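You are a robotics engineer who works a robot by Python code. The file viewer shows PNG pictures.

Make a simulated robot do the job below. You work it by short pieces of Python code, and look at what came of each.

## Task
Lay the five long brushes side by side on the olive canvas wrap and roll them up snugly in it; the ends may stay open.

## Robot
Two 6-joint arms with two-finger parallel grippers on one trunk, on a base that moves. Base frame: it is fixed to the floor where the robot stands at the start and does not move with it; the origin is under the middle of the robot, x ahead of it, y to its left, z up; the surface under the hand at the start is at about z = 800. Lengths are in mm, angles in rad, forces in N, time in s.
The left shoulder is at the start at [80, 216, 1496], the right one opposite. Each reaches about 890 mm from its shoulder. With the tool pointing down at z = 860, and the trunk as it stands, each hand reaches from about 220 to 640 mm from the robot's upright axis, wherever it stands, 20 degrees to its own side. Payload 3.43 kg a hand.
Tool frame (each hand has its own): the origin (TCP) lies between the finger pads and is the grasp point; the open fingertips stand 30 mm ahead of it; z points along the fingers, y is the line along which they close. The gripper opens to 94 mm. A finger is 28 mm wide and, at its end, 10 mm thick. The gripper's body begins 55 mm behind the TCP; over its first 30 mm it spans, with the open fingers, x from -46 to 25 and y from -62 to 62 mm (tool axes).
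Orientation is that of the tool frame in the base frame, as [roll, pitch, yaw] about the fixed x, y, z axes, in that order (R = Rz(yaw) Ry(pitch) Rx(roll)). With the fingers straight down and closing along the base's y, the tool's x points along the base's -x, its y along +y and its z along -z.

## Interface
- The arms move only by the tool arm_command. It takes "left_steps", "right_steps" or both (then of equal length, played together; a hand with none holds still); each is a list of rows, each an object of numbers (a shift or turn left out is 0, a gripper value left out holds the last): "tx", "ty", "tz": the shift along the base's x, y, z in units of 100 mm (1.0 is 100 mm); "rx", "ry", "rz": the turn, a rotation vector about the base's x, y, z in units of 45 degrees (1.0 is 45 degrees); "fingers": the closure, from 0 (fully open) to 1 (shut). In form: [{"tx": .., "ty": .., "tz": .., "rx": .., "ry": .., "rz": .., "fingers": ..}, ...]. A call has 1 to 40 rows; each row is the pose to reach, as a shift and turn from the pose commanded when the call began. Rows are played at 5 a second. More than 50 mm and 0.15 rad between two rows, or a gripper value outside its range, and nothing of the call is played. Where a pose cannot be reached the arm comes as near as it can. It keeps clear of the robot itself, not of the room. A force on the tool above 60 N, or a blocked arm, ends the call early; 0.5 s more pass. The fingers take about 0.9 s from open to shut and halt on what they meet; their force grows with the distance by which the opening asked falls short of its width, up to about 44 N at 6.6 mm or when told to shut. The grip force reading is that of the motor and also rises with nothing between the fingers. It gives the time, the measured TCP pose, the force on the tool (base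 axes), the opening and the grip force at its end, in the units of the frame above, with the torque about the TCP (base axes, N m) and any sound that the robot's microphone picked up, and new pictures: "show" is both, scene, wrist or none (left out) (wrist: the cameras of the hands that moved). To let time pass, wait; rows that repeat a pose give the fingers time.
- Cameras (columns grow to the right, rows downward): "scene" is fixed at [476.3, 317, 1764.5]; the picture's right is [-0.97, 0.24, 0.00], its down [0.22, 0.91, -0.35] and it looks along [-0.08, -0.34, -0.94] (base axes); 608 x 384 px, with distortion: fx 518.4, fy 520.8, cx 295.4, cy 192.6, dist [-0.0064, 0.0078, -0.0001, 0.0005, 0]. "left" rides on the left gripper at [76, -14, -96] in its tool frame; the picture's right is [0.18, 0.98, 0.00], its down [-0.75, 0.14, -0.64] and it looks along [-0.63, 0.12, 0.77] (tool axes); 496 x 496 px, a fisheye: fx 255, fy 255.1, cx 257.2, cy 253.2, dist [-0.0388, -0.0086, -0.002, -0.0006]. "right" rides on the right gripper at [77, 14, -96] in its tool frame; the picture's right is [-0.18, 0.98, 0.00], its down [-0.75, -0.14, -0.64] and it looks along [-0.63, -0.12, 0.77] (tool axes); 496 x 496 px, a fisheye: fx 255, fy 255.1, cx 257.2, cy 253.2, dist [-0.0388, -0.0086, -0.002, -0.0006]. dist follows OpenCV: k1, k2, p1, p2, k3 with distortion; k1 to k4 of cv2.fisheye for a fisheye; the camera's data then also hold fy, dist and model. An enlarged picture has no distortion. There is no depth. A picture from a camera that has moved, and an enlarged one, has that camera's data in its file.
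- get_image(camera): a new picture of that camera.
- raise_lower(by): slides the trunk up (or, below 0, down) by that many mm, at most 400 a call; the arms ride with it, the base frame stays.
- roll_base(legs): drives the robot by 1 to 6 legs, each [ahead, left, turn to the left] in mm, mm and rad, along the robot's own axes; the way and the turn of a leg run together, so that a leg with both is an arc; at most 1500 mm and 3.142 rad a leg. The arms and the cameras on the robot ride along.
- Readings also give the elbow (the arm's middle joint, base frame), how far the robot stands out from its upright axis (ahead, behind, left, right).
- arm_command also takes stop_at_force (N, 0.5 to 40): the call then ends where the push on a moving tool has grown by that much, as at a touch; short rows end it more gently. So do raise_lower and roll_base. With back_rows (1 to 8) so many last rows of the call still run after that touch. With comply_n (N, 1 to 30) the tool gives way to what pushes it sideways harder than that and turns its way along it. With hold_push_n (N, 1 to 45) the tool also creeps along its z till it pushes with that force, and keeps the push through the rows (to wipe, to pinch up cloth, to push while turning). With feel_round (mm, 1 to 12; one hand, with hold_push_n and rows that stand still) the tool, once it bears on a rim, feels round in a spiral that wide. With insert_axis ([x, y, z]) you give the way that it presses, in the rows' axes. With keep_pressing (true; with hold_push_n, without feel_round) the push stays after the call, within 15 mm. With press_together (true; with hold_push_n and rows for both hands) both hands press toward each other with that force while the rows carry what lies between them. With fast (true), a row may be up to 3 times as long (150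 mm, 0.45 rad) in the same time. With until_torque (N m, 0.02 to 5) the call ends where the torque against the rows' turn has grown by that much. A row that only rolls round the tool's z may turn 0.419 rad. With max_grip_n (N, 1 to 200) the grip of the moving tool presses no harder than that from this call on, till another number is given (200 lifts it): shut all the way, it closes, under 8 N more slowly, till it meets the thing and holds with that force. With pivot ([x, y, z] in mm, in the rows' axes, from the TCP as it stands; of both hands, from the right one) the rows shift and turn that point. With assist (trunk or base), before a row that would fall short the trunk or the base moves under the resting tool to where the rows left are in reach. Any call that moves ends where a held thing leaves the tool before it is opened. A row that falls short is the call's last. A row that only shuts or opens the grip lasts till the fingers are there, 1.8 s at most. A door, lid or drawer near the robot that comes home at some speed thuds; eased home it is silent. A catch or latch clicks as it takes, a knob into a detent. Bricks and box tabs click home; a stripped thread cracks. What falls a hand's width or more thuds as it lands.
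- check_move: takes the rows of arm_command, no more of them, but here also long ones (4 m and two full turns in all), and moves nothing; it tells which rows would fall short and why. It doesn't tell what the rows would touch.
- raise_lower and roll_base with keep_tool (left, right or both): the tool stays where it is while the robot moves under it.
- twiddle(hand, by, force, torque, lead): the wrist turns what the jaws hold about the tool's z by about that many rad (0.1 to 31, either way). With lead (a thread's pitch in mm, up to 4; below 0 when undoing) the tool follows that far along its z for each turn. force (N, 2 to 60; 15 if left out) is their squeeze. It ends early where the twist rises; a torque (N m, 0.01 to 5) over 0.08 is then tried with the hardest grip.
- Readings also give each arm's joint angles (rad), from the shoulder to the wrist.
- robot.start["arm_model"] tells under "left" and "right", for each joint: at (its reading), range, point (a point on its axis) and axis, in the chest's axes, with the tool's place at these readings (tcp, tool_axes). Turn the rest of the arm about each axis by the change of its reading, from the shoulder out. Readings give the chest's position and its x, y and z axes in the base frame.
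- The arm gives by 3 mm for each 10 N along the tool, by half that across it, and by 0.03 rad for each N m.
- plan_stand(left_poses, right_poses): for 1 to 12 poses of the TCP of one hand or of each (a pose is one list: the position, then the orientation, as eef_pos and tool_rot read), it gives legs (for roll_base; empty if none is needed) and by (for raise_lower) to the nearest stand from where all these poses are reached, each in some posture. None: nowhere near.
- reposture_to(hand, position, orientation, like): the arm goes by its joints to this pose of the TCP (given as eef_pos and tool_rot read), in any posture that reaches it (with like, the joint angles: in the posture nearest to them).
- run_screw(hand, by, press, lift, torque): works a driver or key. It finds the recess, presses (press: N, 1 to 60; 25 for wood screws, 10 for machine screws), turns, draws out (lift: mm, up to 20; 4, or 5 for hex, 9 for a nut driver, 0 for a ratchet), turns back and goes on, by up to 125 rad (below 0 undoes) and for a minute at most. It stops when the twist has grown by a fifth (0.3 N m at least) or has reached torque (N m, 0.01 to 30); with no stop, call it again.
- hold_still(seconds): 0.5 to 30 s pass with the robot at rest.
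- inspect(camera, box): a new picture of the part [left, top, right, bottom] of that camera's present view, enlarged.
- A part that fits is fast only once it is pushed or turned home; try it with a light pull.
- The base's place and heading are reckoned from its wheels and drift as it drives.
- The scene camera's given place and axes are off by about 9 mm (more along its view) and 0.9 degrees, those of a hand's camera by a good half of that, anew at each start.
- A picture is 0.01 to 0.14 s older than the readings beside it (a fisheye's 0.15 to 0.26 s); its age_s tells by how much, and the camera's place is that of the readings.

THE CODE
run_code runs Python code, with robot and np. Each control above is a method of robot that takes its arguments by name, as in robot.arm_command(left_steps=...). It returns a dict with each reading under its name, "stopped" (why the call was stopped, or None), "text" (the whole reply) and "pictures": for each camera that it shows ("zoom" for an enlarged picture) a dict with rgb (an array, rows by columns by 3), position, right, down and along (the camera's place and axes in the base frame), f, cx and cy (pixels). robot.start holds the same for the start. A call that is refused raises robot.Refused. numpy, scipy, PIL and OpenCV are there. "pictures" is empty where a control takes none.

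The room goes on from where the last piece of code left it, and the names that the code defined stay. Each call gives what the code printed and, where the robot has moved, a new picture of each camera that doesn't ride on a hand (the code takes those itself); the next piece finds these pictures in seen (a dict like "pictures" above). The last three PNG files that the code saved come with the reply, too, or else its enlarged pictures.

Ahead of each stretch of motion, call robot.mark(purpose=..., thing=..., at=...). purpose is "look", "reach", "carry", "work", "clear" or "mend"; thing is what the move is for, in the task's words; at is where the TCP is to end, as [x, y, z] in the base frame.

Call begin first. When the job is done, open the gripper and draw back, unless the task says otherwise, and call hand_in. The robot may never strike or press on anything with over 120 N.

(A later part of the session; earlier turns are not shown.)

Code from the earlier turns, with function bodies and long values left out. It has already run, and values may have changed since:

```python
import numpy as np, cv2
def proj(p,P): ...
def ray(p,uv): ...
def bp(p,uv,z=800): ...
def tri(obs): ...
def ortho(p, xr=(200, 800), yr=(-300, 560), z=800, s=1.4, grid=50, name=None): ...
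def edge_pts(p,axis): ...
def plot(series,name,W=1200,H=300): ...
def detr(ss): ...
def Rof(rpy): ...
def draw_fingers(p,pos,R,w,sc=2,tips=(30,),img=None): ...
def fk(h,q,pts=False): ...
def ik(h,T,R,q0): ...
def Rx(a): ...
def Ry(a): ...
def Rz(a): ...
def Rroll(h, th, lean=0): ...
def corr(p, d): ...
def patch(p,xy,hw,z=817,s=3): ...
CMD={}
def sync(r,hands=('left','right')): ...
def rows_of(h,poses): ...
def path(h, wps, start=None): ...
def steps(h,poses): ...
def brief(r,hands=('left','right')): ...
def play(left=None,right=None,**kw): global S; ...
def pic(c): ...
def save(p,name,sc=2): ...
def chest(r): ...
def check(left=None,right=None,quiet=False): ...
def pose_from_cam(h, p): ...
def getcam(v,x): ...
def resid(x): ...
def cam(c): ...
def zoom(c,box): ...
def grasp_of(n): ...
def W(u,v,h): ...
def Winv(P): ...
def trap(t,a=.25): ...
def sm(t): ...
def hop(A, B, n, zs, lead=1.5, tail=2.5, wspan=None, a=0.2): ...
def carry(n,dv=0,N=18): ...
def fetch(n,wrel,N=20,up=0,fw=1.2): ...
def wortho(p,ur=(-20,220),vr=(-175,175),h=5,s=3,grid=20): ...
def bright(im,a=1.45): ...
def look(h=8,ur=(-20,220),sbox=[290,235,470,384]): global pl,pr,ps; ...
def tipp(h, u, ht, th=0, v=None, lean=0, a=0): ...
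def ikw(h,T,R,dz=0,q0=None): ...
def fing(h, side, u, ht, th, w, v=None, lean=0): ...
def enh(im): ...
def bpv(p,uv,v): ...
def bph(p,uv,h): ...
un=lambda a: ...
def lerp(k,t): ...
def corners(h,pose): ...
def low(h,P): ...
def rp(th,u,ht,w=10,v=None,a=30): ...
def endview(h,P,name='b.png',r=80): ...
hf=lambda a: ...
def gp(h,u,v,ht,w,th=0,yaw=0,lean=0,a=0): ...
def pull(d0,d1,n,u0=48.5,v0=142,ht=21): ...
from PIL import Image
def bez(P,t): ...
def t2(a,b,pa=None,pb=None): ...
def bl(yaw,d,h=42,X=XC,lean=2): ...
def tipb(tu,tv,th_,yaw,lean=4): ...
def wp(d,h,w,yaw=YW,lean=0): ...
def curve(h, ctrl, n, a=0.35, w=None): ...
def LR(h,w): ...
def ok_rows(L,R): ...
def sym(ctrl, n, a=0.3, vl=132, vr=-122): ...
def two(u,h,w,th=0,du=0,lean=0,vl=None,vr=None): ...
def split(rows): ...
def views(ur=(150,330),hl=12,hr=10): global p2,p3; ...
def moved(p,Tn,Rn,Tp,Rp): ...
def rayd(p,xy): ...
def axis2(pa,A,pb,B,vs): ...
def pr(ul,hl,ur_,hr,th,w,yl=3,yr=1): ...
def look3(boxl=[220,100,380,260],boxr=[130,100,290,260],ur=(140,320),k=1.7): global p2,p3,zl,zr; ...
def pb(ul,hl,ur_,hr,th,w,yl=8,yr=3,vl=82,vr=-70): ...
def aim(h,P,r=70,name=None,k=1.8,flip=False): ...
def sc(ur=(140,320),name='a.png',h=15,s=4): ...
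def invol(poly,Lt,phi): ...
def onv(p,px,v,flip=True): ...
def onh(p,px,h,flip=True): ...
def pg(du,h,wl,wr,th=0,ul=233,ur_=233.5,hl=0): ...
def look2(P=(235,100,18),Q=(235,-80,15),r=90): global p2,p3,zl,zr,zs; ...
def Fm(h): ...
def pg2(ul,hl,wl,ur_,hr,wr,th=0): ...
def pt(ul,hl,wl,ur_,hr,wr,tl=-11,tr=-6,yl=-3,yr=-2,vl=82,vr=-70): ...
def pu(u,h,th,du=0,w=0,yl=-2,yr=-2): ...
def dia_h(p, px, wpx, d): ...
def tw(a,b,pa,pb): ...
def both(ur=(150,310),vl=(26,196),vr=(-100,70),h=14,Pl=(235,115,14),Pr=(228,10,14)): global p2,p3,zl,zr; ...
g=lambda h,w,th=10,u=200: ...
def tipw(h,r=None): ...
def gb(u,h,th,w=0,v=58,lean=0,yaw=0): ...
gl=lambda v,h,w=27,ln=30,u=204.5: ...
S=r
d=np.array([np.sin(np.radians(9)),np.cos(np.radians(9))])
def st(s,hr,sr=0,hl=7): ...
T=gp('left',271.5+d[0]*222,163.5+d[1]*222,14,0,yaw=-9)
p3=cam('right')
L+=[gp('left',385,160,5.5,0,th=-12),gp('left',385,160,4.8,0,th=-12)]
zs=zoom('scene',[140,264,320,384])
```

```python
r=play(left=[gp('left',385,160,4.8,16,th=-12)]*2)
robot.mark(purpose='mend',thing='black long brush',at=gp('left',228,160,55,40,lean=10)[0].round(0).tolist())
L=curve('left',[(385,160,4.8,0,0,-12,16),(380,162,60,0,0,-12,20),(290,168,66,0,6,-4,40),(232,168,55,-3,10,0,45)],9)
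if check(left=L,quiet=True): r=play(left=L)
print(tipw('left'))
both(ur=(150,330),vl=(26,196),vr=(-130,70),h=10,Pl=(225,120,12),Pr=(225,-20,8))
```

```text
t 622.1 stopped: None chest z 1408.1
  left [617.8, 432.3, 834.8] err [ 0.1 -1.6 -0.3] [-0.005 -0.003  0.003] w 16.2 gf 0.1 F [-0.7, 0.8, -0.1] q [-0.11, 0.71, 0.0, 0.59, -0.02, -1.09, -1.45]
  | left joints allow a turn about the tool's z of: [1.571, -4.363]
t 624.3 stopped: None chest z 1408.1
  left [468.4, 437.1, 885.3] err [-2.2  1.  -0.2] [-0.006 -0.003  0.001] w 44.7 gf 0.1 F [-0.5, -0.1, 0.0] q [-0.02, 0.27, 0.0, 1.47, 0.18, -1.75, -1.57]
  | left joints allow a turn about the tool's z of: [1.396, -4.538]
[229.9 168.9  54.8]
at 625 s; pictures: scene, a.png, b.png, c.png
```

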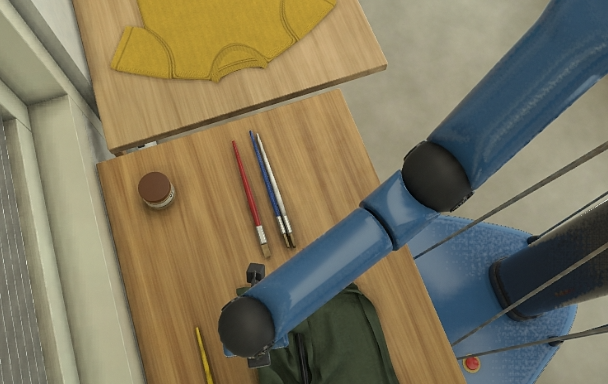

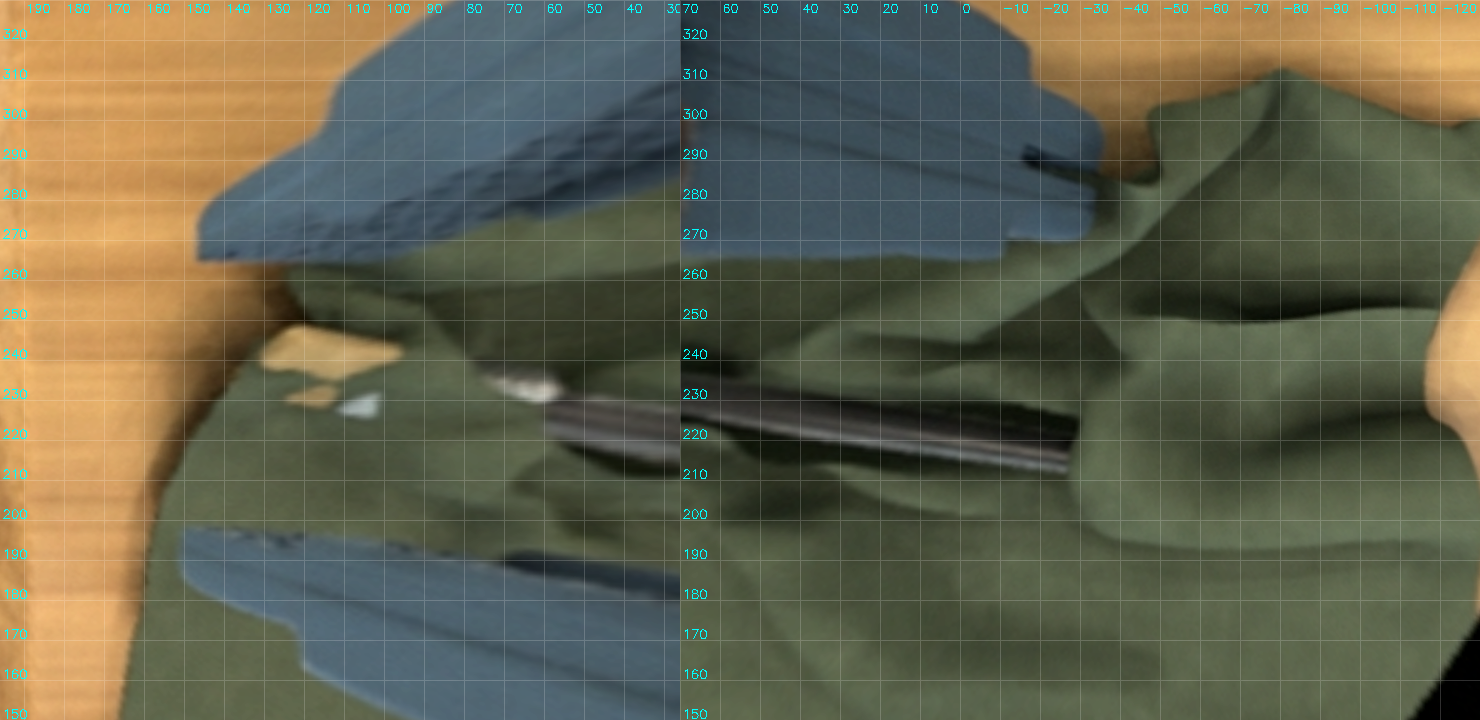

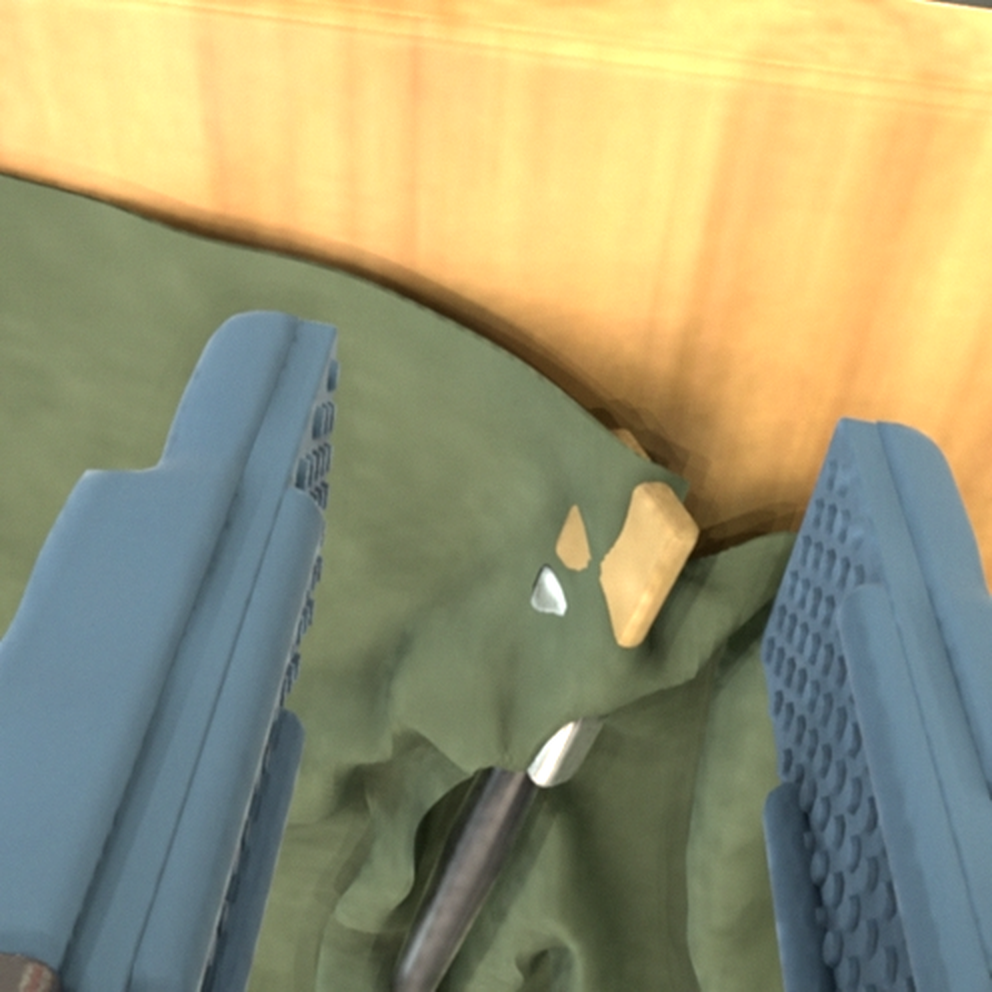

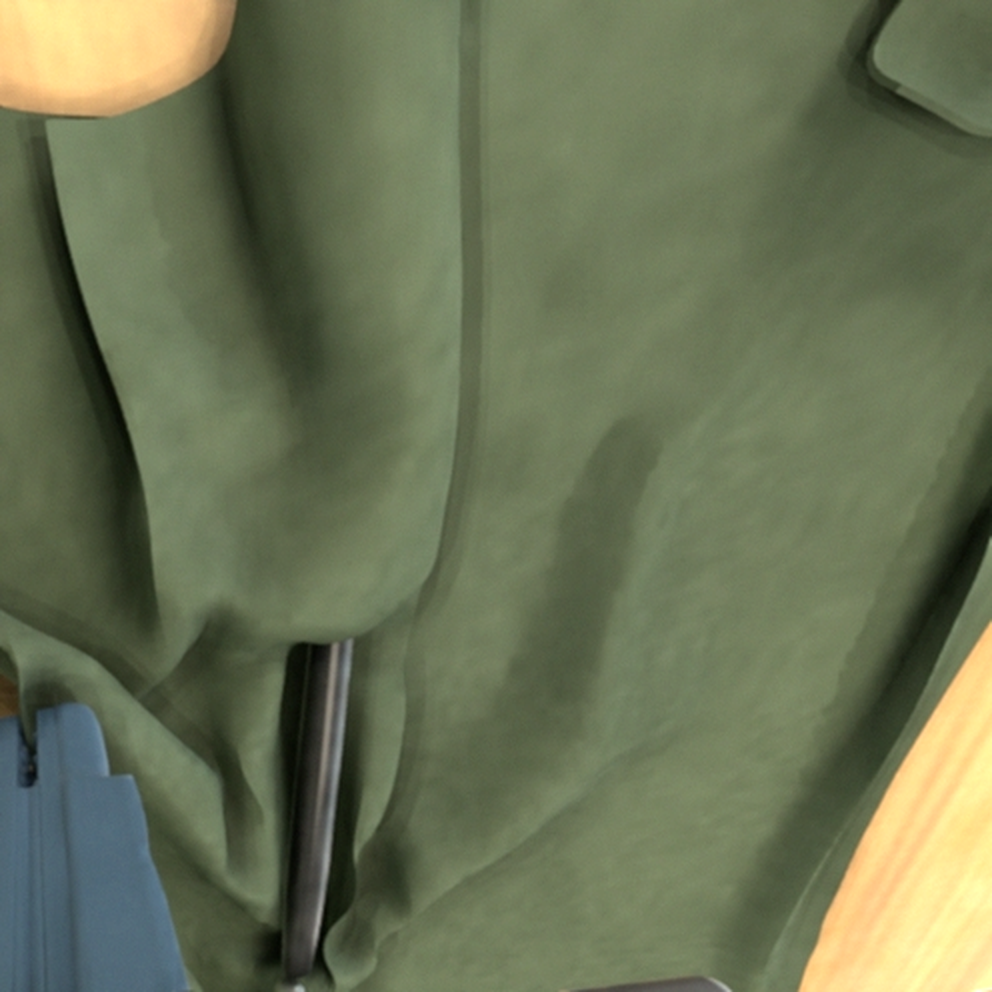

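```python
robot.mark(purpose='mend',thing='olive canvas wrap',at=gp('right',192,132,4,28)[0].round(0).tolist())
Rr=curve('right',[(282.5,-32,45,-8,0,0,0),(296,-14,30,-6,0,-4,0),(304,-5,8,-4,0,-6,0)],5)+[gp('right',304,-5,8,22,yaw=-4,th=-6)]*2
if check(right=Rr,quiet=True): r=play(right=Rr)
Rr=curve('right',[(304,-5,8,-4,0,-6,22),(300,0,62,-4,0,-6,24),(215,100,62,0,0,0,28),(190,130,45,4,0,0,28),(190,130,24,4,0,0,28)],10)
L=curve('left',[(232,168,55,-3,10,0,45),(240,235,55,-6,12,0,35),(246,255,50,-8,14,0,30)],10)
if check(left=L,right=Rr): r=play(left=L,right=Rr)
print(tipw('left'),tipw('right'))
p2=cam('left'); p3=cam('right')
Image.fromarray(np.hstack([wortho(p2,ur=(140,300),vr=(60,190),h=3,s=5,grid=10),wortho(p3,ur=(140,300),vr=(30,190),h=3,s=5,grid=10)])).save('a.png')
zl=aim('left',(215,135,8),55,'b.png',1.6); zr=aim('right',(210,120,5),90,'c.png',1.8)
```

```text
t 626.4 stopped: None chest z 1408.1
  right [553.1, 263.4, 836.9] err [ 0.7 -0.4 -1.9] [-0.005  0.     0.001] w 21.7 gf 0.0 F [0.6, -0.3, 0.6] q [-0.39, 0.6, 0.0, 0.82, -0.05, -1.32, -1.1]
  | right joints allow a turn about the tool's z of: [4.014, -1.92]
check 10 [(13.4, 0.015), (35.2, 0.035)] every row is in reach
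t 629.2 stopped: None chest z 1408.1
  left [478.3, 526.9, 879.6] err [-0.4  0.9 -0.5] [-0.002 -0.    -0.001] w 30.0 gf 0.1 F [0.2, -0.3, -0.8] q [0.19, 0.36, 0.0, 1.31, 0.24, -1.75, -1.87]
  right [429.7, 388.6, 853.9] err [-2.  -1.3 -1.1] [-0.002 -0.001 -0.007] w 27.7 gf 0.0 F [0.8, 0.3, -0.3] q [-0.69, 0.54, 0.0, 0.97, 0.0, -1.51, -0.94]
  | left joints allow a turn about the tool's z of: [1.047, -4.887]
  | right joints allow a turn about the tool's z of: [3.84, -1.92]
[245.7 255.9  49.5] [187.9 128.8  22.9]
at 629 s; pictures: scene, a.png, b.png, c.png
```

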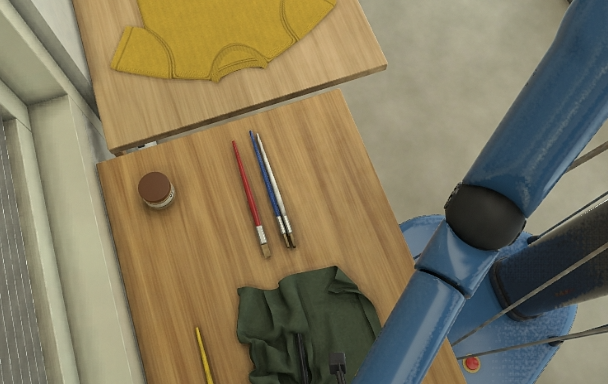

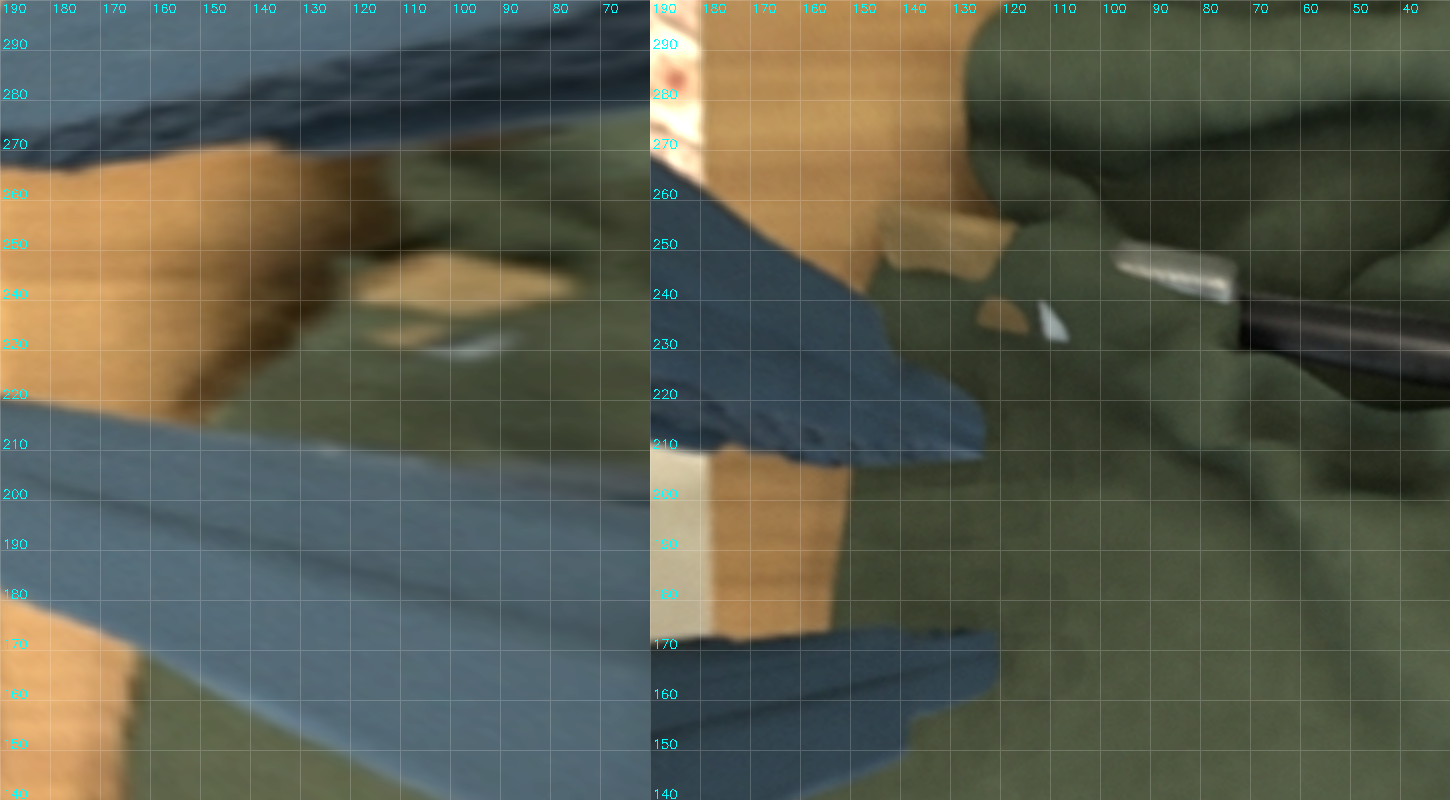

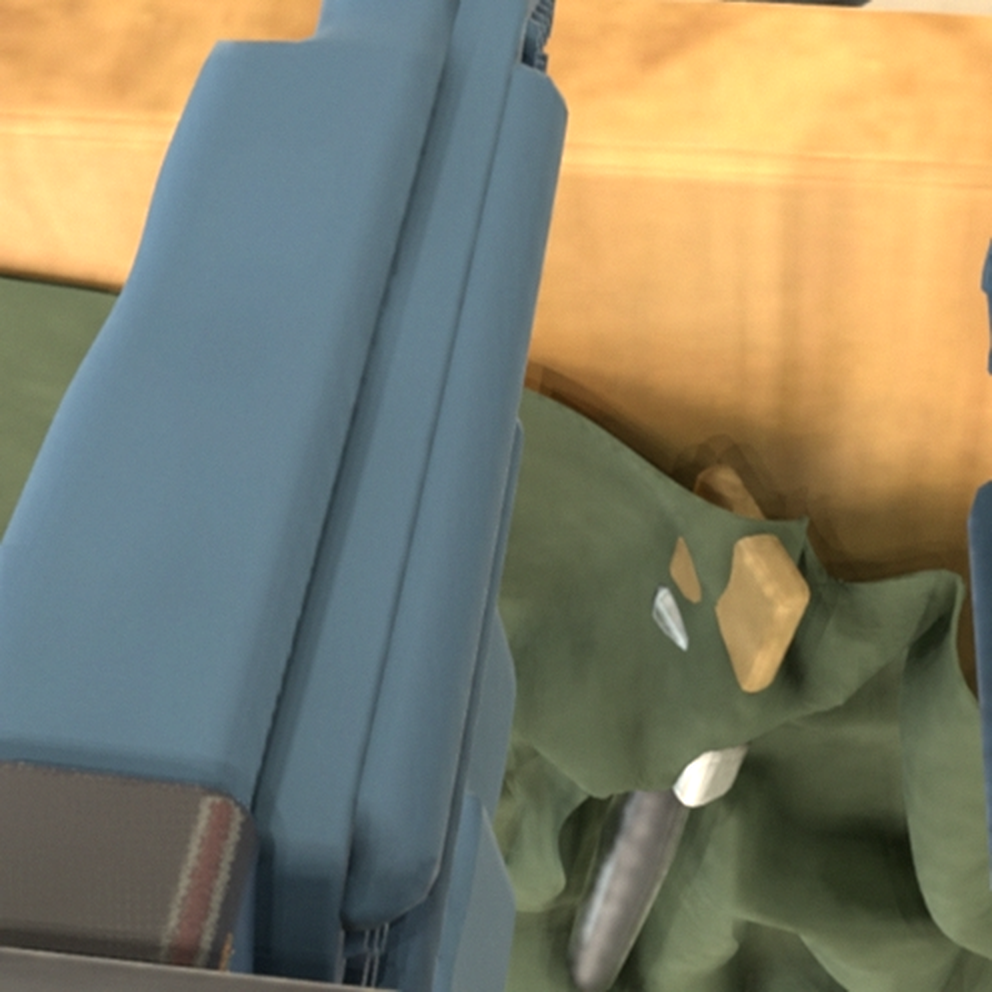

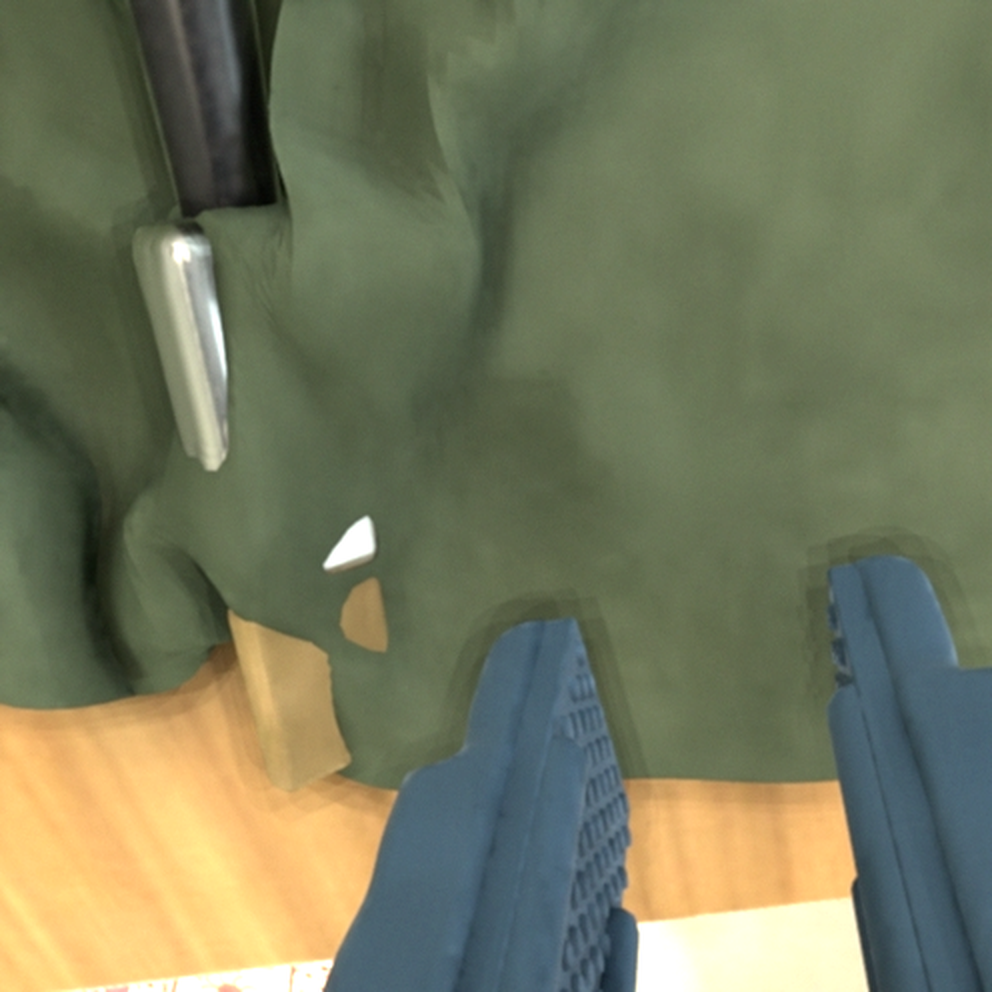

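```python
r=play(right=[gp('right',196,137,h,28,yaw=0) for h in (17,10,5)])
T,R,_=CMD['right']
r=play(right=[(T,R,w) for w in (28,28,28,0)],hold_push_n=5)
T,R,_=CMD['right']; CMD['right'][0]=T-np.array([0,0,1.5]); CMD['right'][2]=0
print(tipw('right'))
if S['right_grip_width']>1.0:
    Rr=curve('right',[(196,137,1,0,0,0,0),(200,134,35,0,0,0,0),(220,105,56,0,4,0,0),(236,55,62,0,8,0,0)],10)
    if check(right=Rr,quiet=True): r=play(right=Rr)
p2=cam('left'); p3=cam('right')
Image.fromarray(np.hstack([wortho(p2,ur=(160,320),vr=(40,190),h=10,s=5,grid=10),wortho(p3,ur=(160,320),vr=(-20,130),h=10,s=5,grid=10)])).save('a.png')
zl=aim('left',(240,110,15),55,'b.png',1.6); zr=aim('right',(230,40,10),120,'c.png',1.8)
```

```text
t 630.3 stopped: None chest z 1408.1
  right [436.2, 397.0, 833.2] err [-1.  -0.3 -2.8] [ 0.    -0.001  0.001] w 27.7 gf 0.0 F [0.9, -0.4, 0.1] q [-0.7, 0.6, 0.0, 0.81, 0.0, -1.4, -0.88]
  | right joints allow a turn about the tool's z of: [3.84, -2.094]
t 636.1 stopped: None chest z 1408.1
  right [437.0, 397.0, 830.8] err [-0.2 -0.3 -5.2] [-0.004 -0.004  0.002] w 1.9 gf 14.6 F [2.2, -0.5, 4.3] q [-0.7, 0.61, 0.0, 0.78, -0.0, -1.39, -0.88]
  | right joints allow a turn about the tool's z of: [3.84, -2.094]
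[195.9 136.6  -0.2]
t 638.5 stopped: None chest z 1408.1
  right [482.6, 314.0, 891.4] err [-0.9 -0.4 -1.3] [-0.002  0.006 -0.002] w 1.8 gf 13.4 F [-0.9, -0.4, -0.2] q [-0.47, 0.46, 0.0, 1.22, 0.13, -1.61, -1.09]
  | right joints allow a turn about the tool's z of: [4.014, -1.92]
at 639 s; pictures: scene, a.png, b.png, c.png
```

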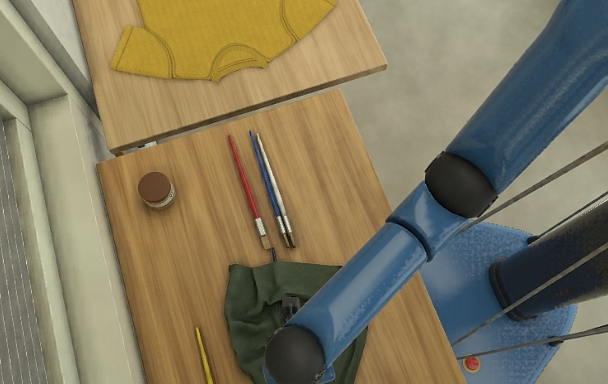

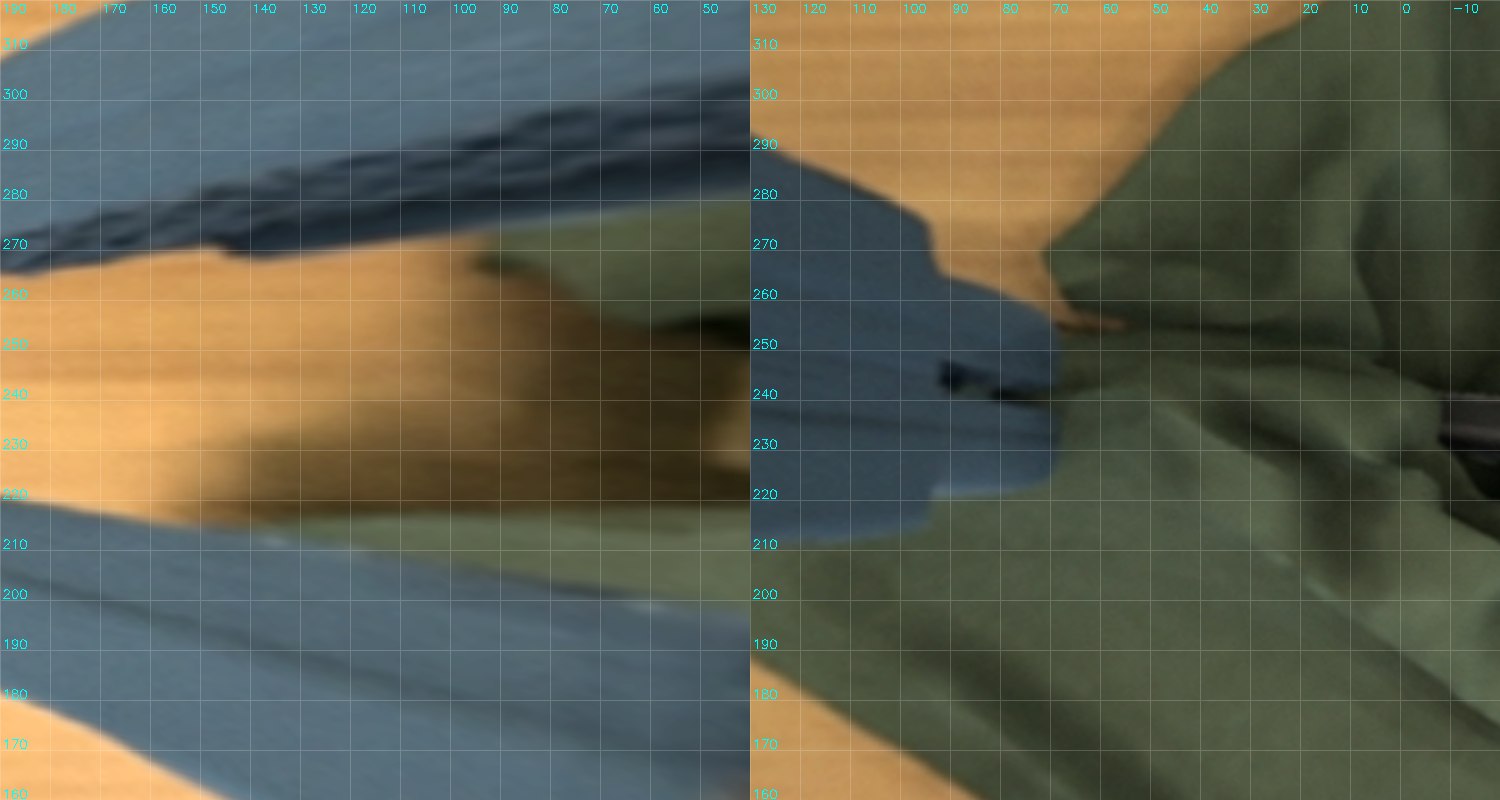

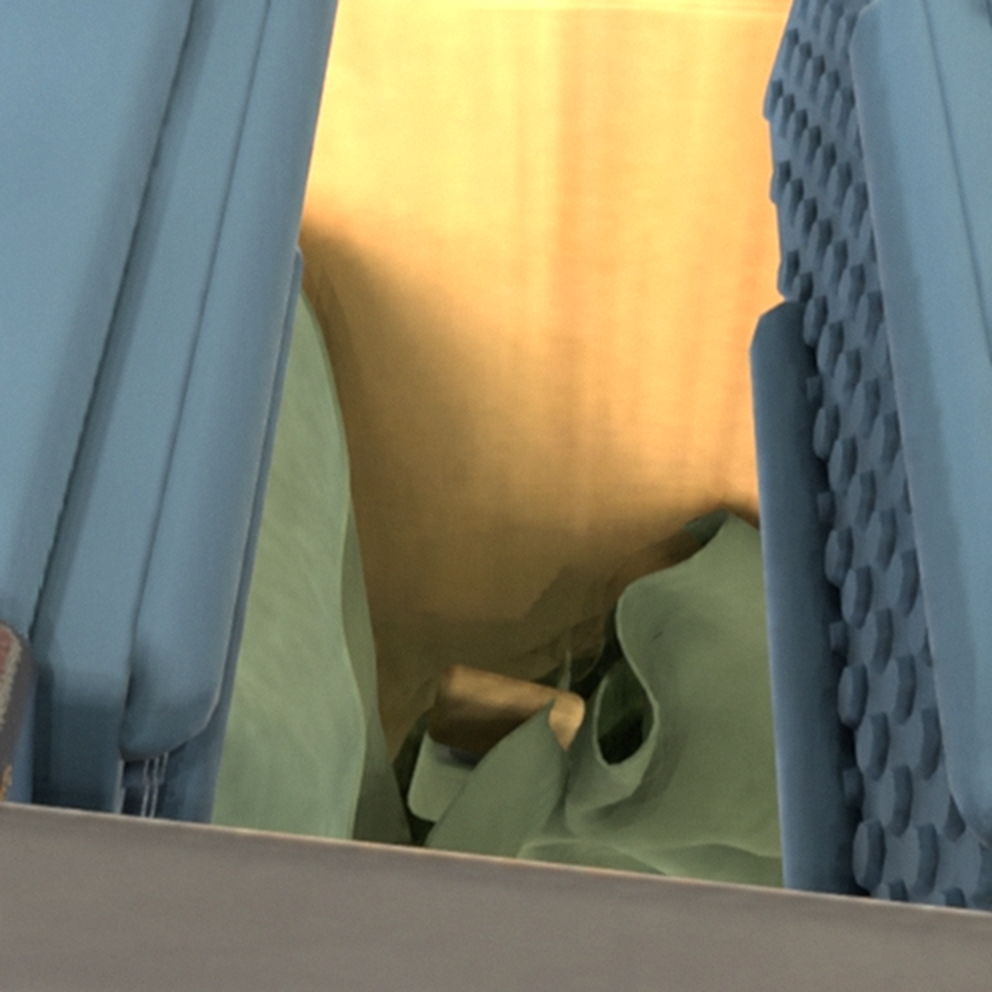

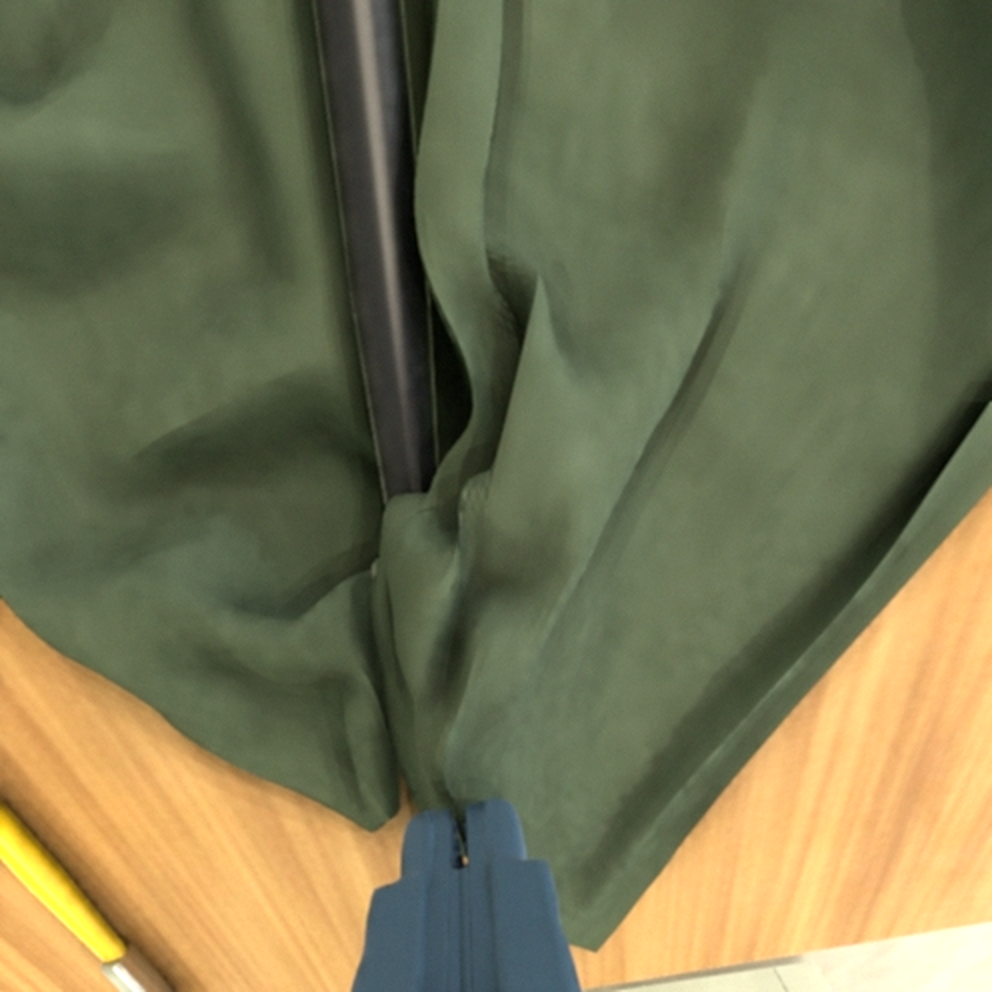

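```python
robot.mark(purpose='mend',thing='black long brush',at=gp('left',240,115,24,36,lean=32)[0].round(0).tolist())
L=curve('left',[(246,255,50,-8,14,0,30),(244,180,45,-4,24,0,36),(240,120,24,0,32,0,38)],8)
if check(left=L,quiet=True): r=play(left=L)
print(tipw('left'))
zl=aim('left',(238,40,14),50,'b.png',2.0)
p2=cam('left'); Image.fromarray(bright(p2['rgb'],1.5)).resize((992,992),Image.LANCZOS).save('c.png')
zs=zoom('scene',[190,184,390,384]); Image.fromarray(wortho(zs,ur=(60,380),vr=(-260,100),h=8,s=3,grid=20)).save('a.png')
```

```text
t 640.7 stopped: None chest z 1408.1
  left [481.0, 400.6, 852.4] err [-0.1  1.1  2. ] [ 0.001  0.002 -0.003] w 37.6 gf 0.0 F [0.2, -0.1, 0.5] q [0.05, 0.31, 0.0, 1.23, 0.56, -1.57, -1.63]
  | left joints allow a turn about the tool's z of: [1.222, -4.538]
[239.8 121.1  25.9]
at 641 s; pictures: scene, b.png, c.png, a.png
```

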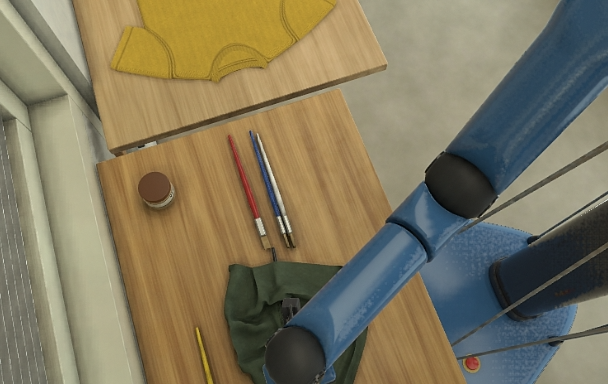

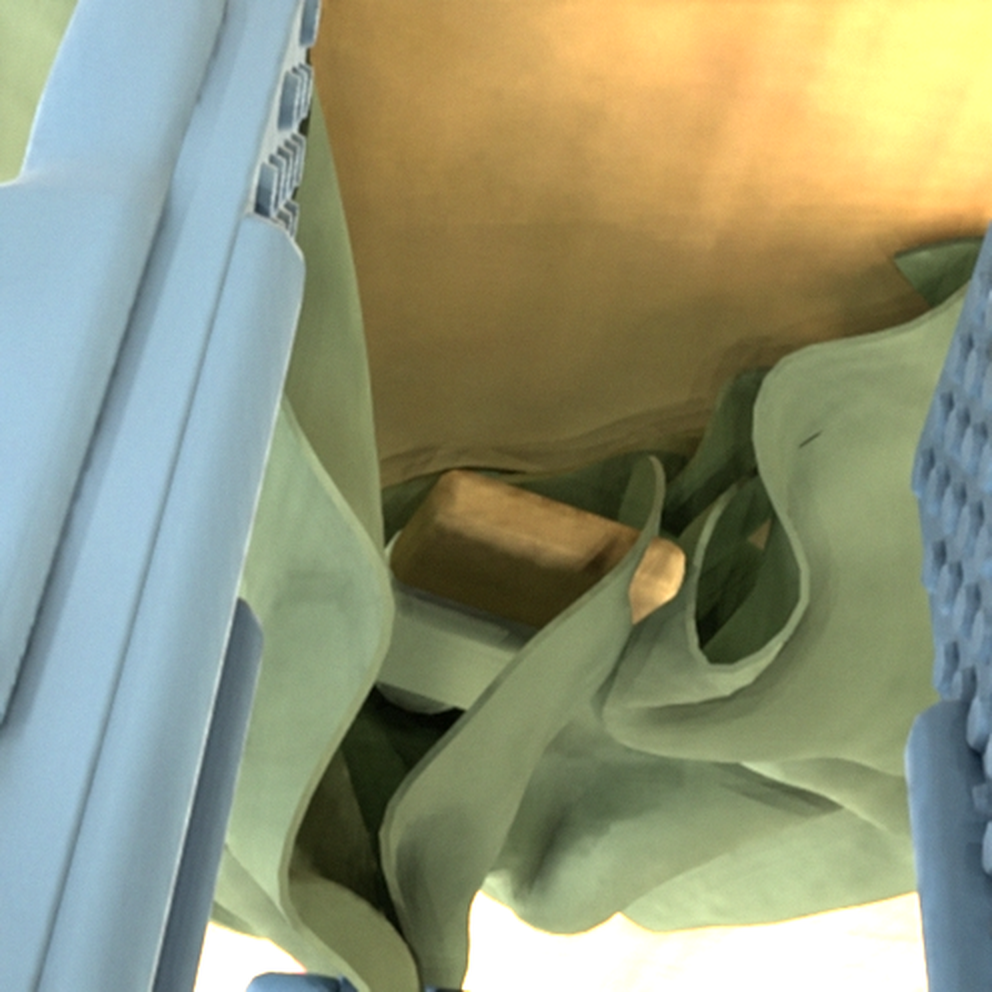

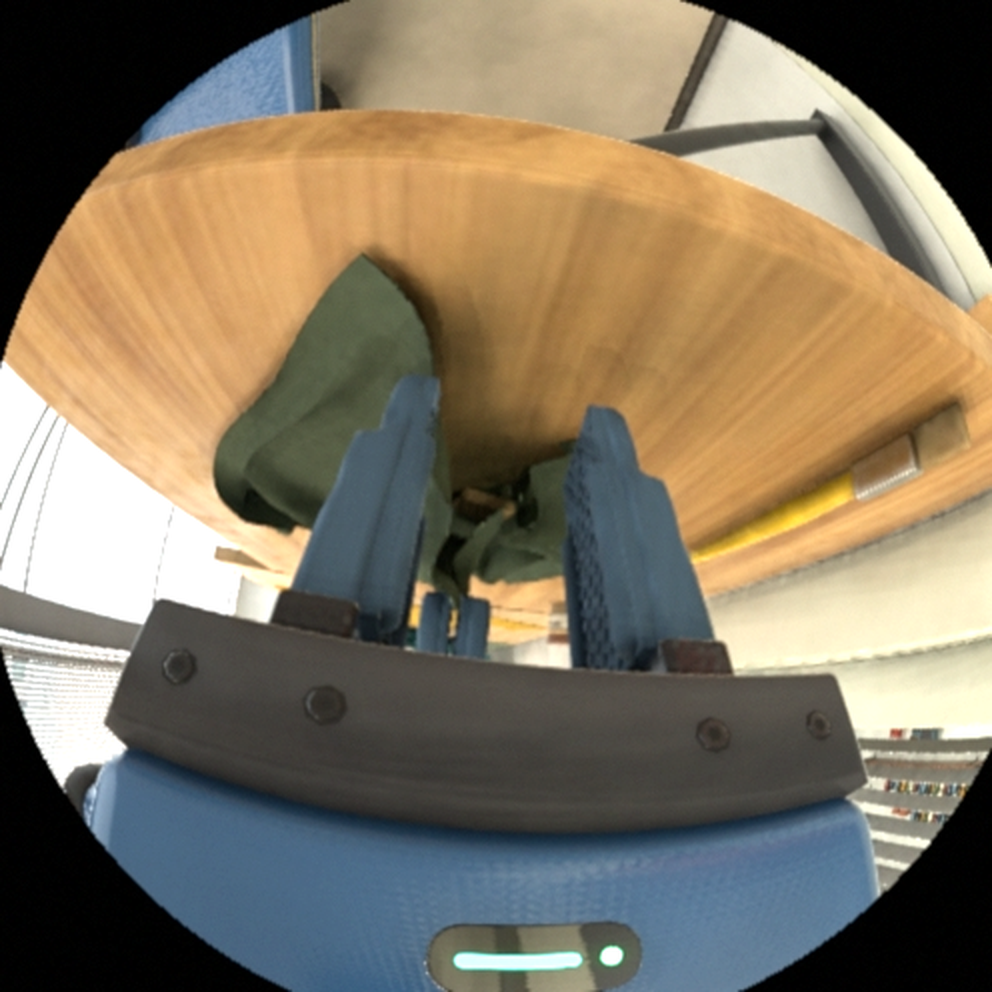

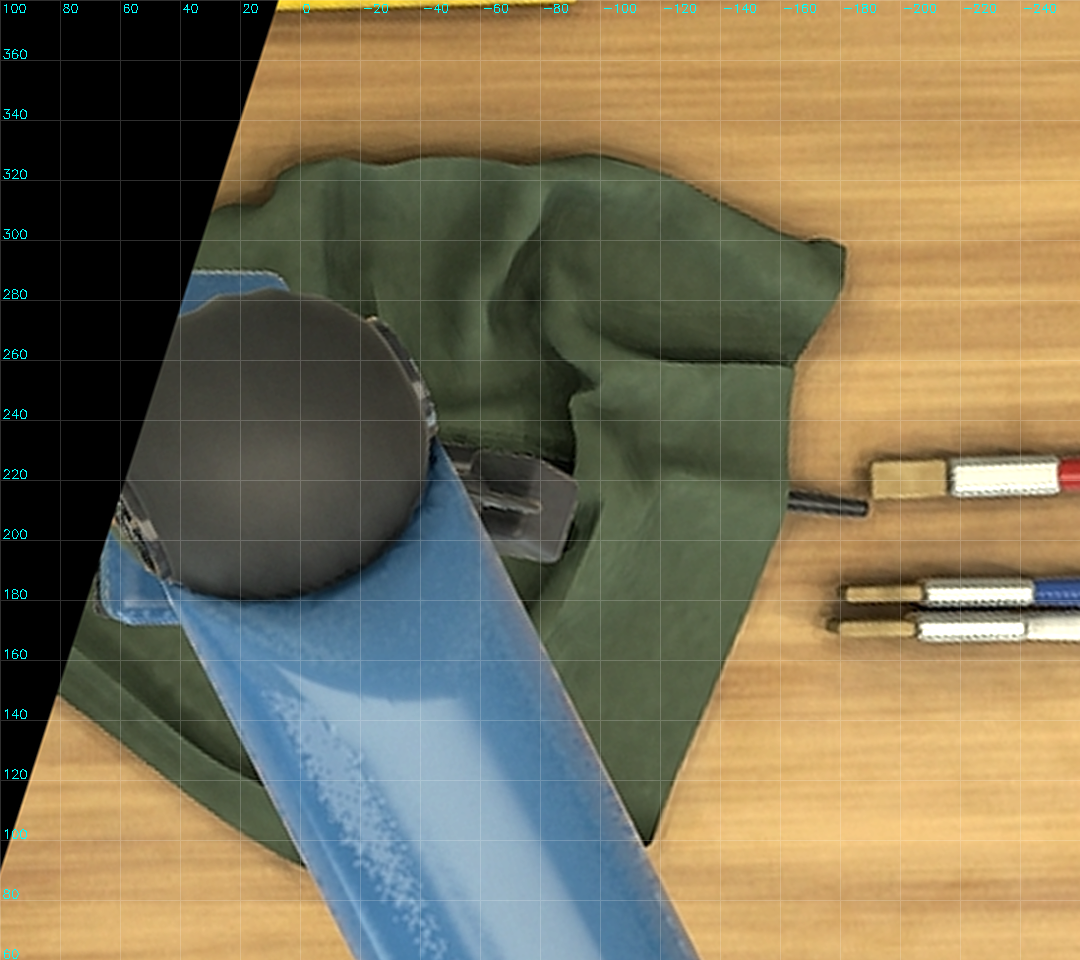

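```python
for name,px in (('near end',(447,487)),('far end',(672,560)),('hook',(655,458)),('ferrule near',(385,590)),('pinch',(430,985))):
    print(name,[onv(zl,px,v,flip=False) for v in (40,55,62,70)])
print(Winv(zl['position']))
zr=aim('right',(235,20,15),70,'c.png',2.0)
```

```text
near end [array([232.4,  40. ,  13.1]), array([232. ,  55. ,  18.4]), array([231.8,  62. ,  20.9]), array([231.6,  70. ,  23.7])]
far end [array([253.1,  40. ,  16.7]), array([251.1,  55. ,  21.8]), array([250.3,  62. ,  24.1]), array([249.2,  70. ,  26.8])]
hook [array([250.5,  40. ,   7.4]), array([248.8,  55. ,  13.1]), array([248. ,  62. ,  15.8]), array([247.1,  70. ,  18.8])]
ferrule near [array([228.3,  40. ,  23.4]), array([228.2,  55. ,  27.9]), array([228.2,  62. ,  30. ]), array([228.2,  70. ,  32.4])]
pinch [array([236.8,  40. ,  56.7]), array([236.1,  55. ,  58.7]), array([235.7,  62. ,  59.7]), array([235.4,  70. ,  60.8])]
[227.19131714 243.41053583  84.64254836]
at 641 s; pictures: c.png
```

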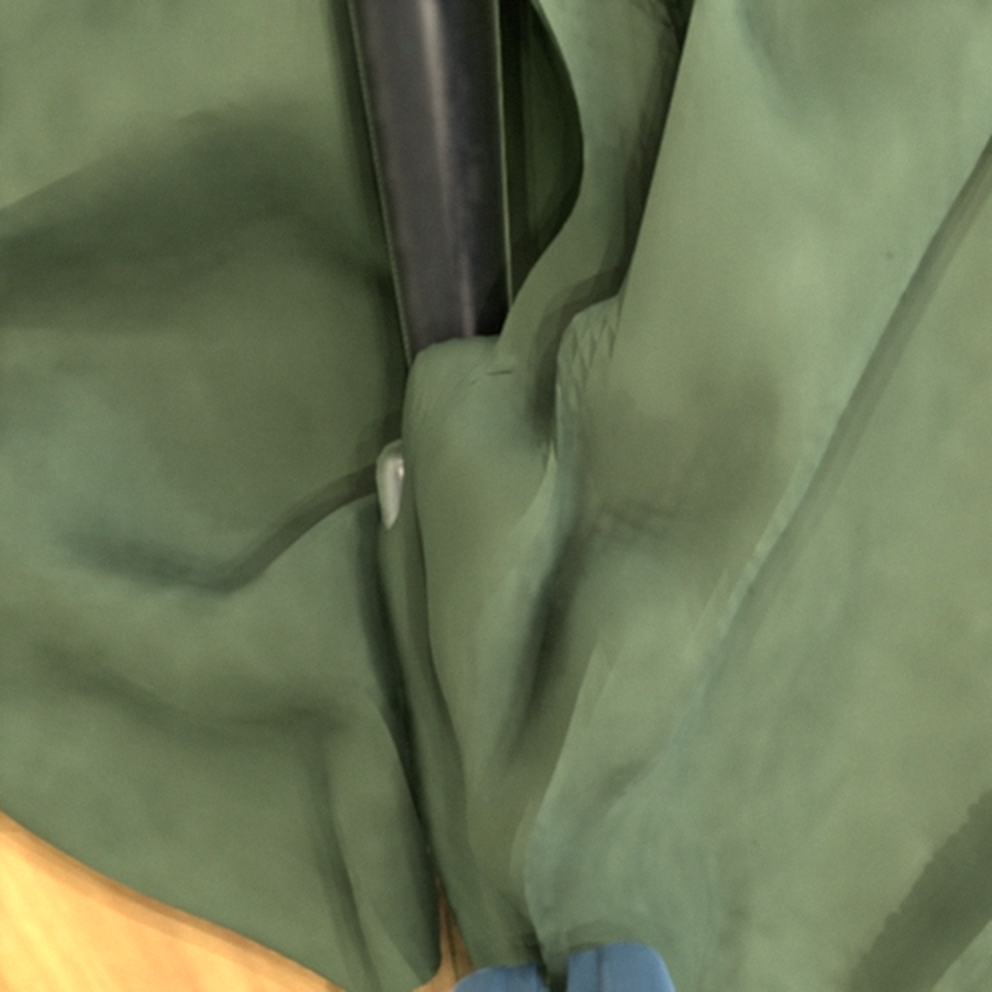

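```python
robot.mark(purpose='mend',thing='black long brush',at=gp('left',241.5,45,17,0,lean=50,yaw=-6)[0].round(0).tolist())
L=curve('left',[(240,120,24,0,32,0,38),(247,114,24,-3,42,0,6),(247,105,20,-6,50,0,6),(246,88,17,-6,50,0,6)],7)
Rr=curve('right',[(236,55,62,0,8,0,0),(236,55,61,0,20,0,0)],7)
L+=[gp('left',u,v,17,w,yaw=-6,lean=50) for u,v,w in ((245,85,18),(244,82,30),(244,80,30))]; Rr+=[Rr[-1]]*3
print(low('left',L))
if check(left=L,right=Rr): r=play(left=L,right=Rr)
print(tipw('left'),tipw('right'))
zl=aim('left',(241,62,20),55,'b.png',2.0)
for name,P in (('end',(241.5,62,22)),): print(proj(zl,W(*P))*2)
```

```text
[16.0, 14.7, 12.8, 10.7, 8.6, 7.1, 6.3, 6.3, 6.3, 6.3]
check 10 [(6.4, 0.079), (1.2, 0.039)] every row is in reach
t 643.0 stopped: None chest z 1408.1
  left [488.3, 367.7, 835.7] err [-1.7  0.7 -1.6] [-0.004 -0.002 -0.   ] w 30.5 gf 0.1 F [0.7, 0.9, -0.1] q [0.08, 0.45, 0.0, 0.82, 0.86, -1.51, -1.92]
  right [482.9, 306.7, 889.9] err [-1.1 -1.6 -0.3] [ 0.004  0.003 -0.001] w 1.8 gf 14.1 F [-0.4, 0.0, -0.7] q [-0.38, 0.39, 0.0, 1.28, 0.33, -1.54, -1.18]
  | left joints allow a turn about the tool's z of: [1.047, -4.887]
  | right joints allow a turn about the tool's z of: [4.189, -1.745]
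[242.4  80.7  15.5] [234.7  53.6  60.7]
[510.08637511 543.18047557]
at 643 s; pictures: scene, b.png
```

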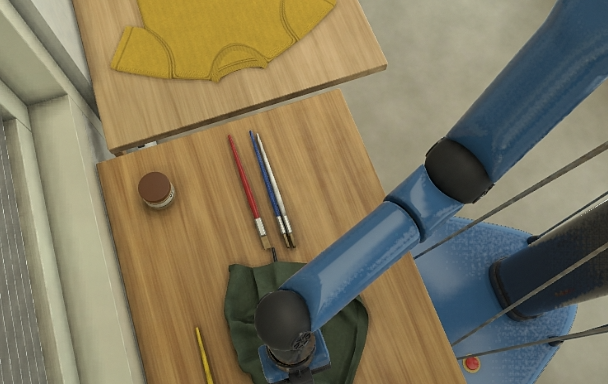

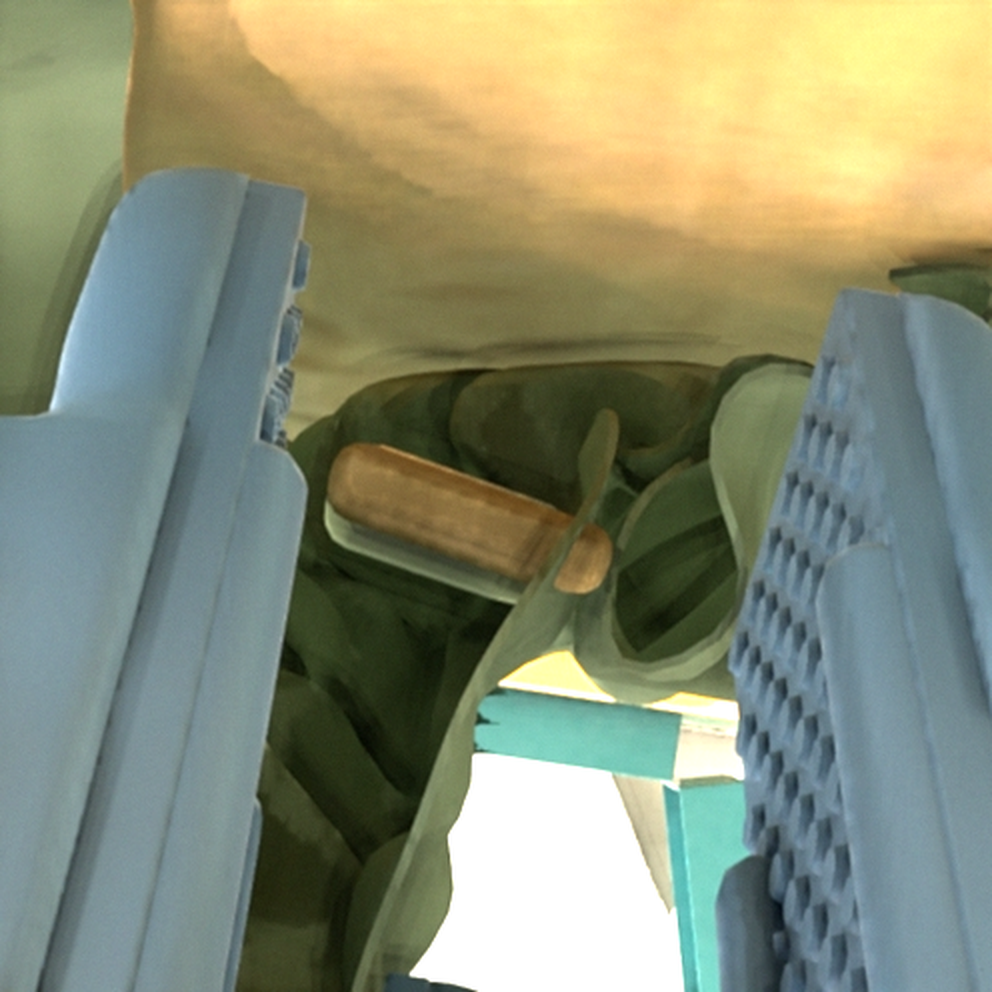

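```python
a_,b_=onv(zl,(332,482),62,flip=False),onv(zl,(610,560),62,flip=False); print(a_,b_)
c_=(a_+b_)/2; uc=c_[0]+0.5
L=[gp('left',u,v,h,w,yaw=-6,lean=50) for u,v,h,w in ((uc+2.5,72,c_[2]-2,30),(uc+1,62,c_[2]-2,30),(uc,54,c_[2]-2,30),(uc,50,c_[2]-2,30))]
if check(left=L,quiet=True): r=play(left=L)
print(tipw('left'))
zl1=zl; zl=aim('left',(241,60,20),55,'b.png',2.0)
for p,q in (((332,482),None),): pass
```

```text
[228.3  62.   19.5] [248.7  62.   22.2]
t 644.5 stopped: None chest z 1408.1
  left [485.8, 337.2, 838.5] err [-1.5  0.4 -0.6] [-0.004 -0.002 -0.   ] w 30.5 gf 0.1 F [-0.2, 0.6, -0.6] q [0.02, 0.42, 0.0, 0.88, 0.87, -1.48, -1.86]
  | left joints allow a turn about the tool's z of: [1.047, -4.712]
[237.6  50.5  18.3]
at 645 s; pictures: scene, b.png
```

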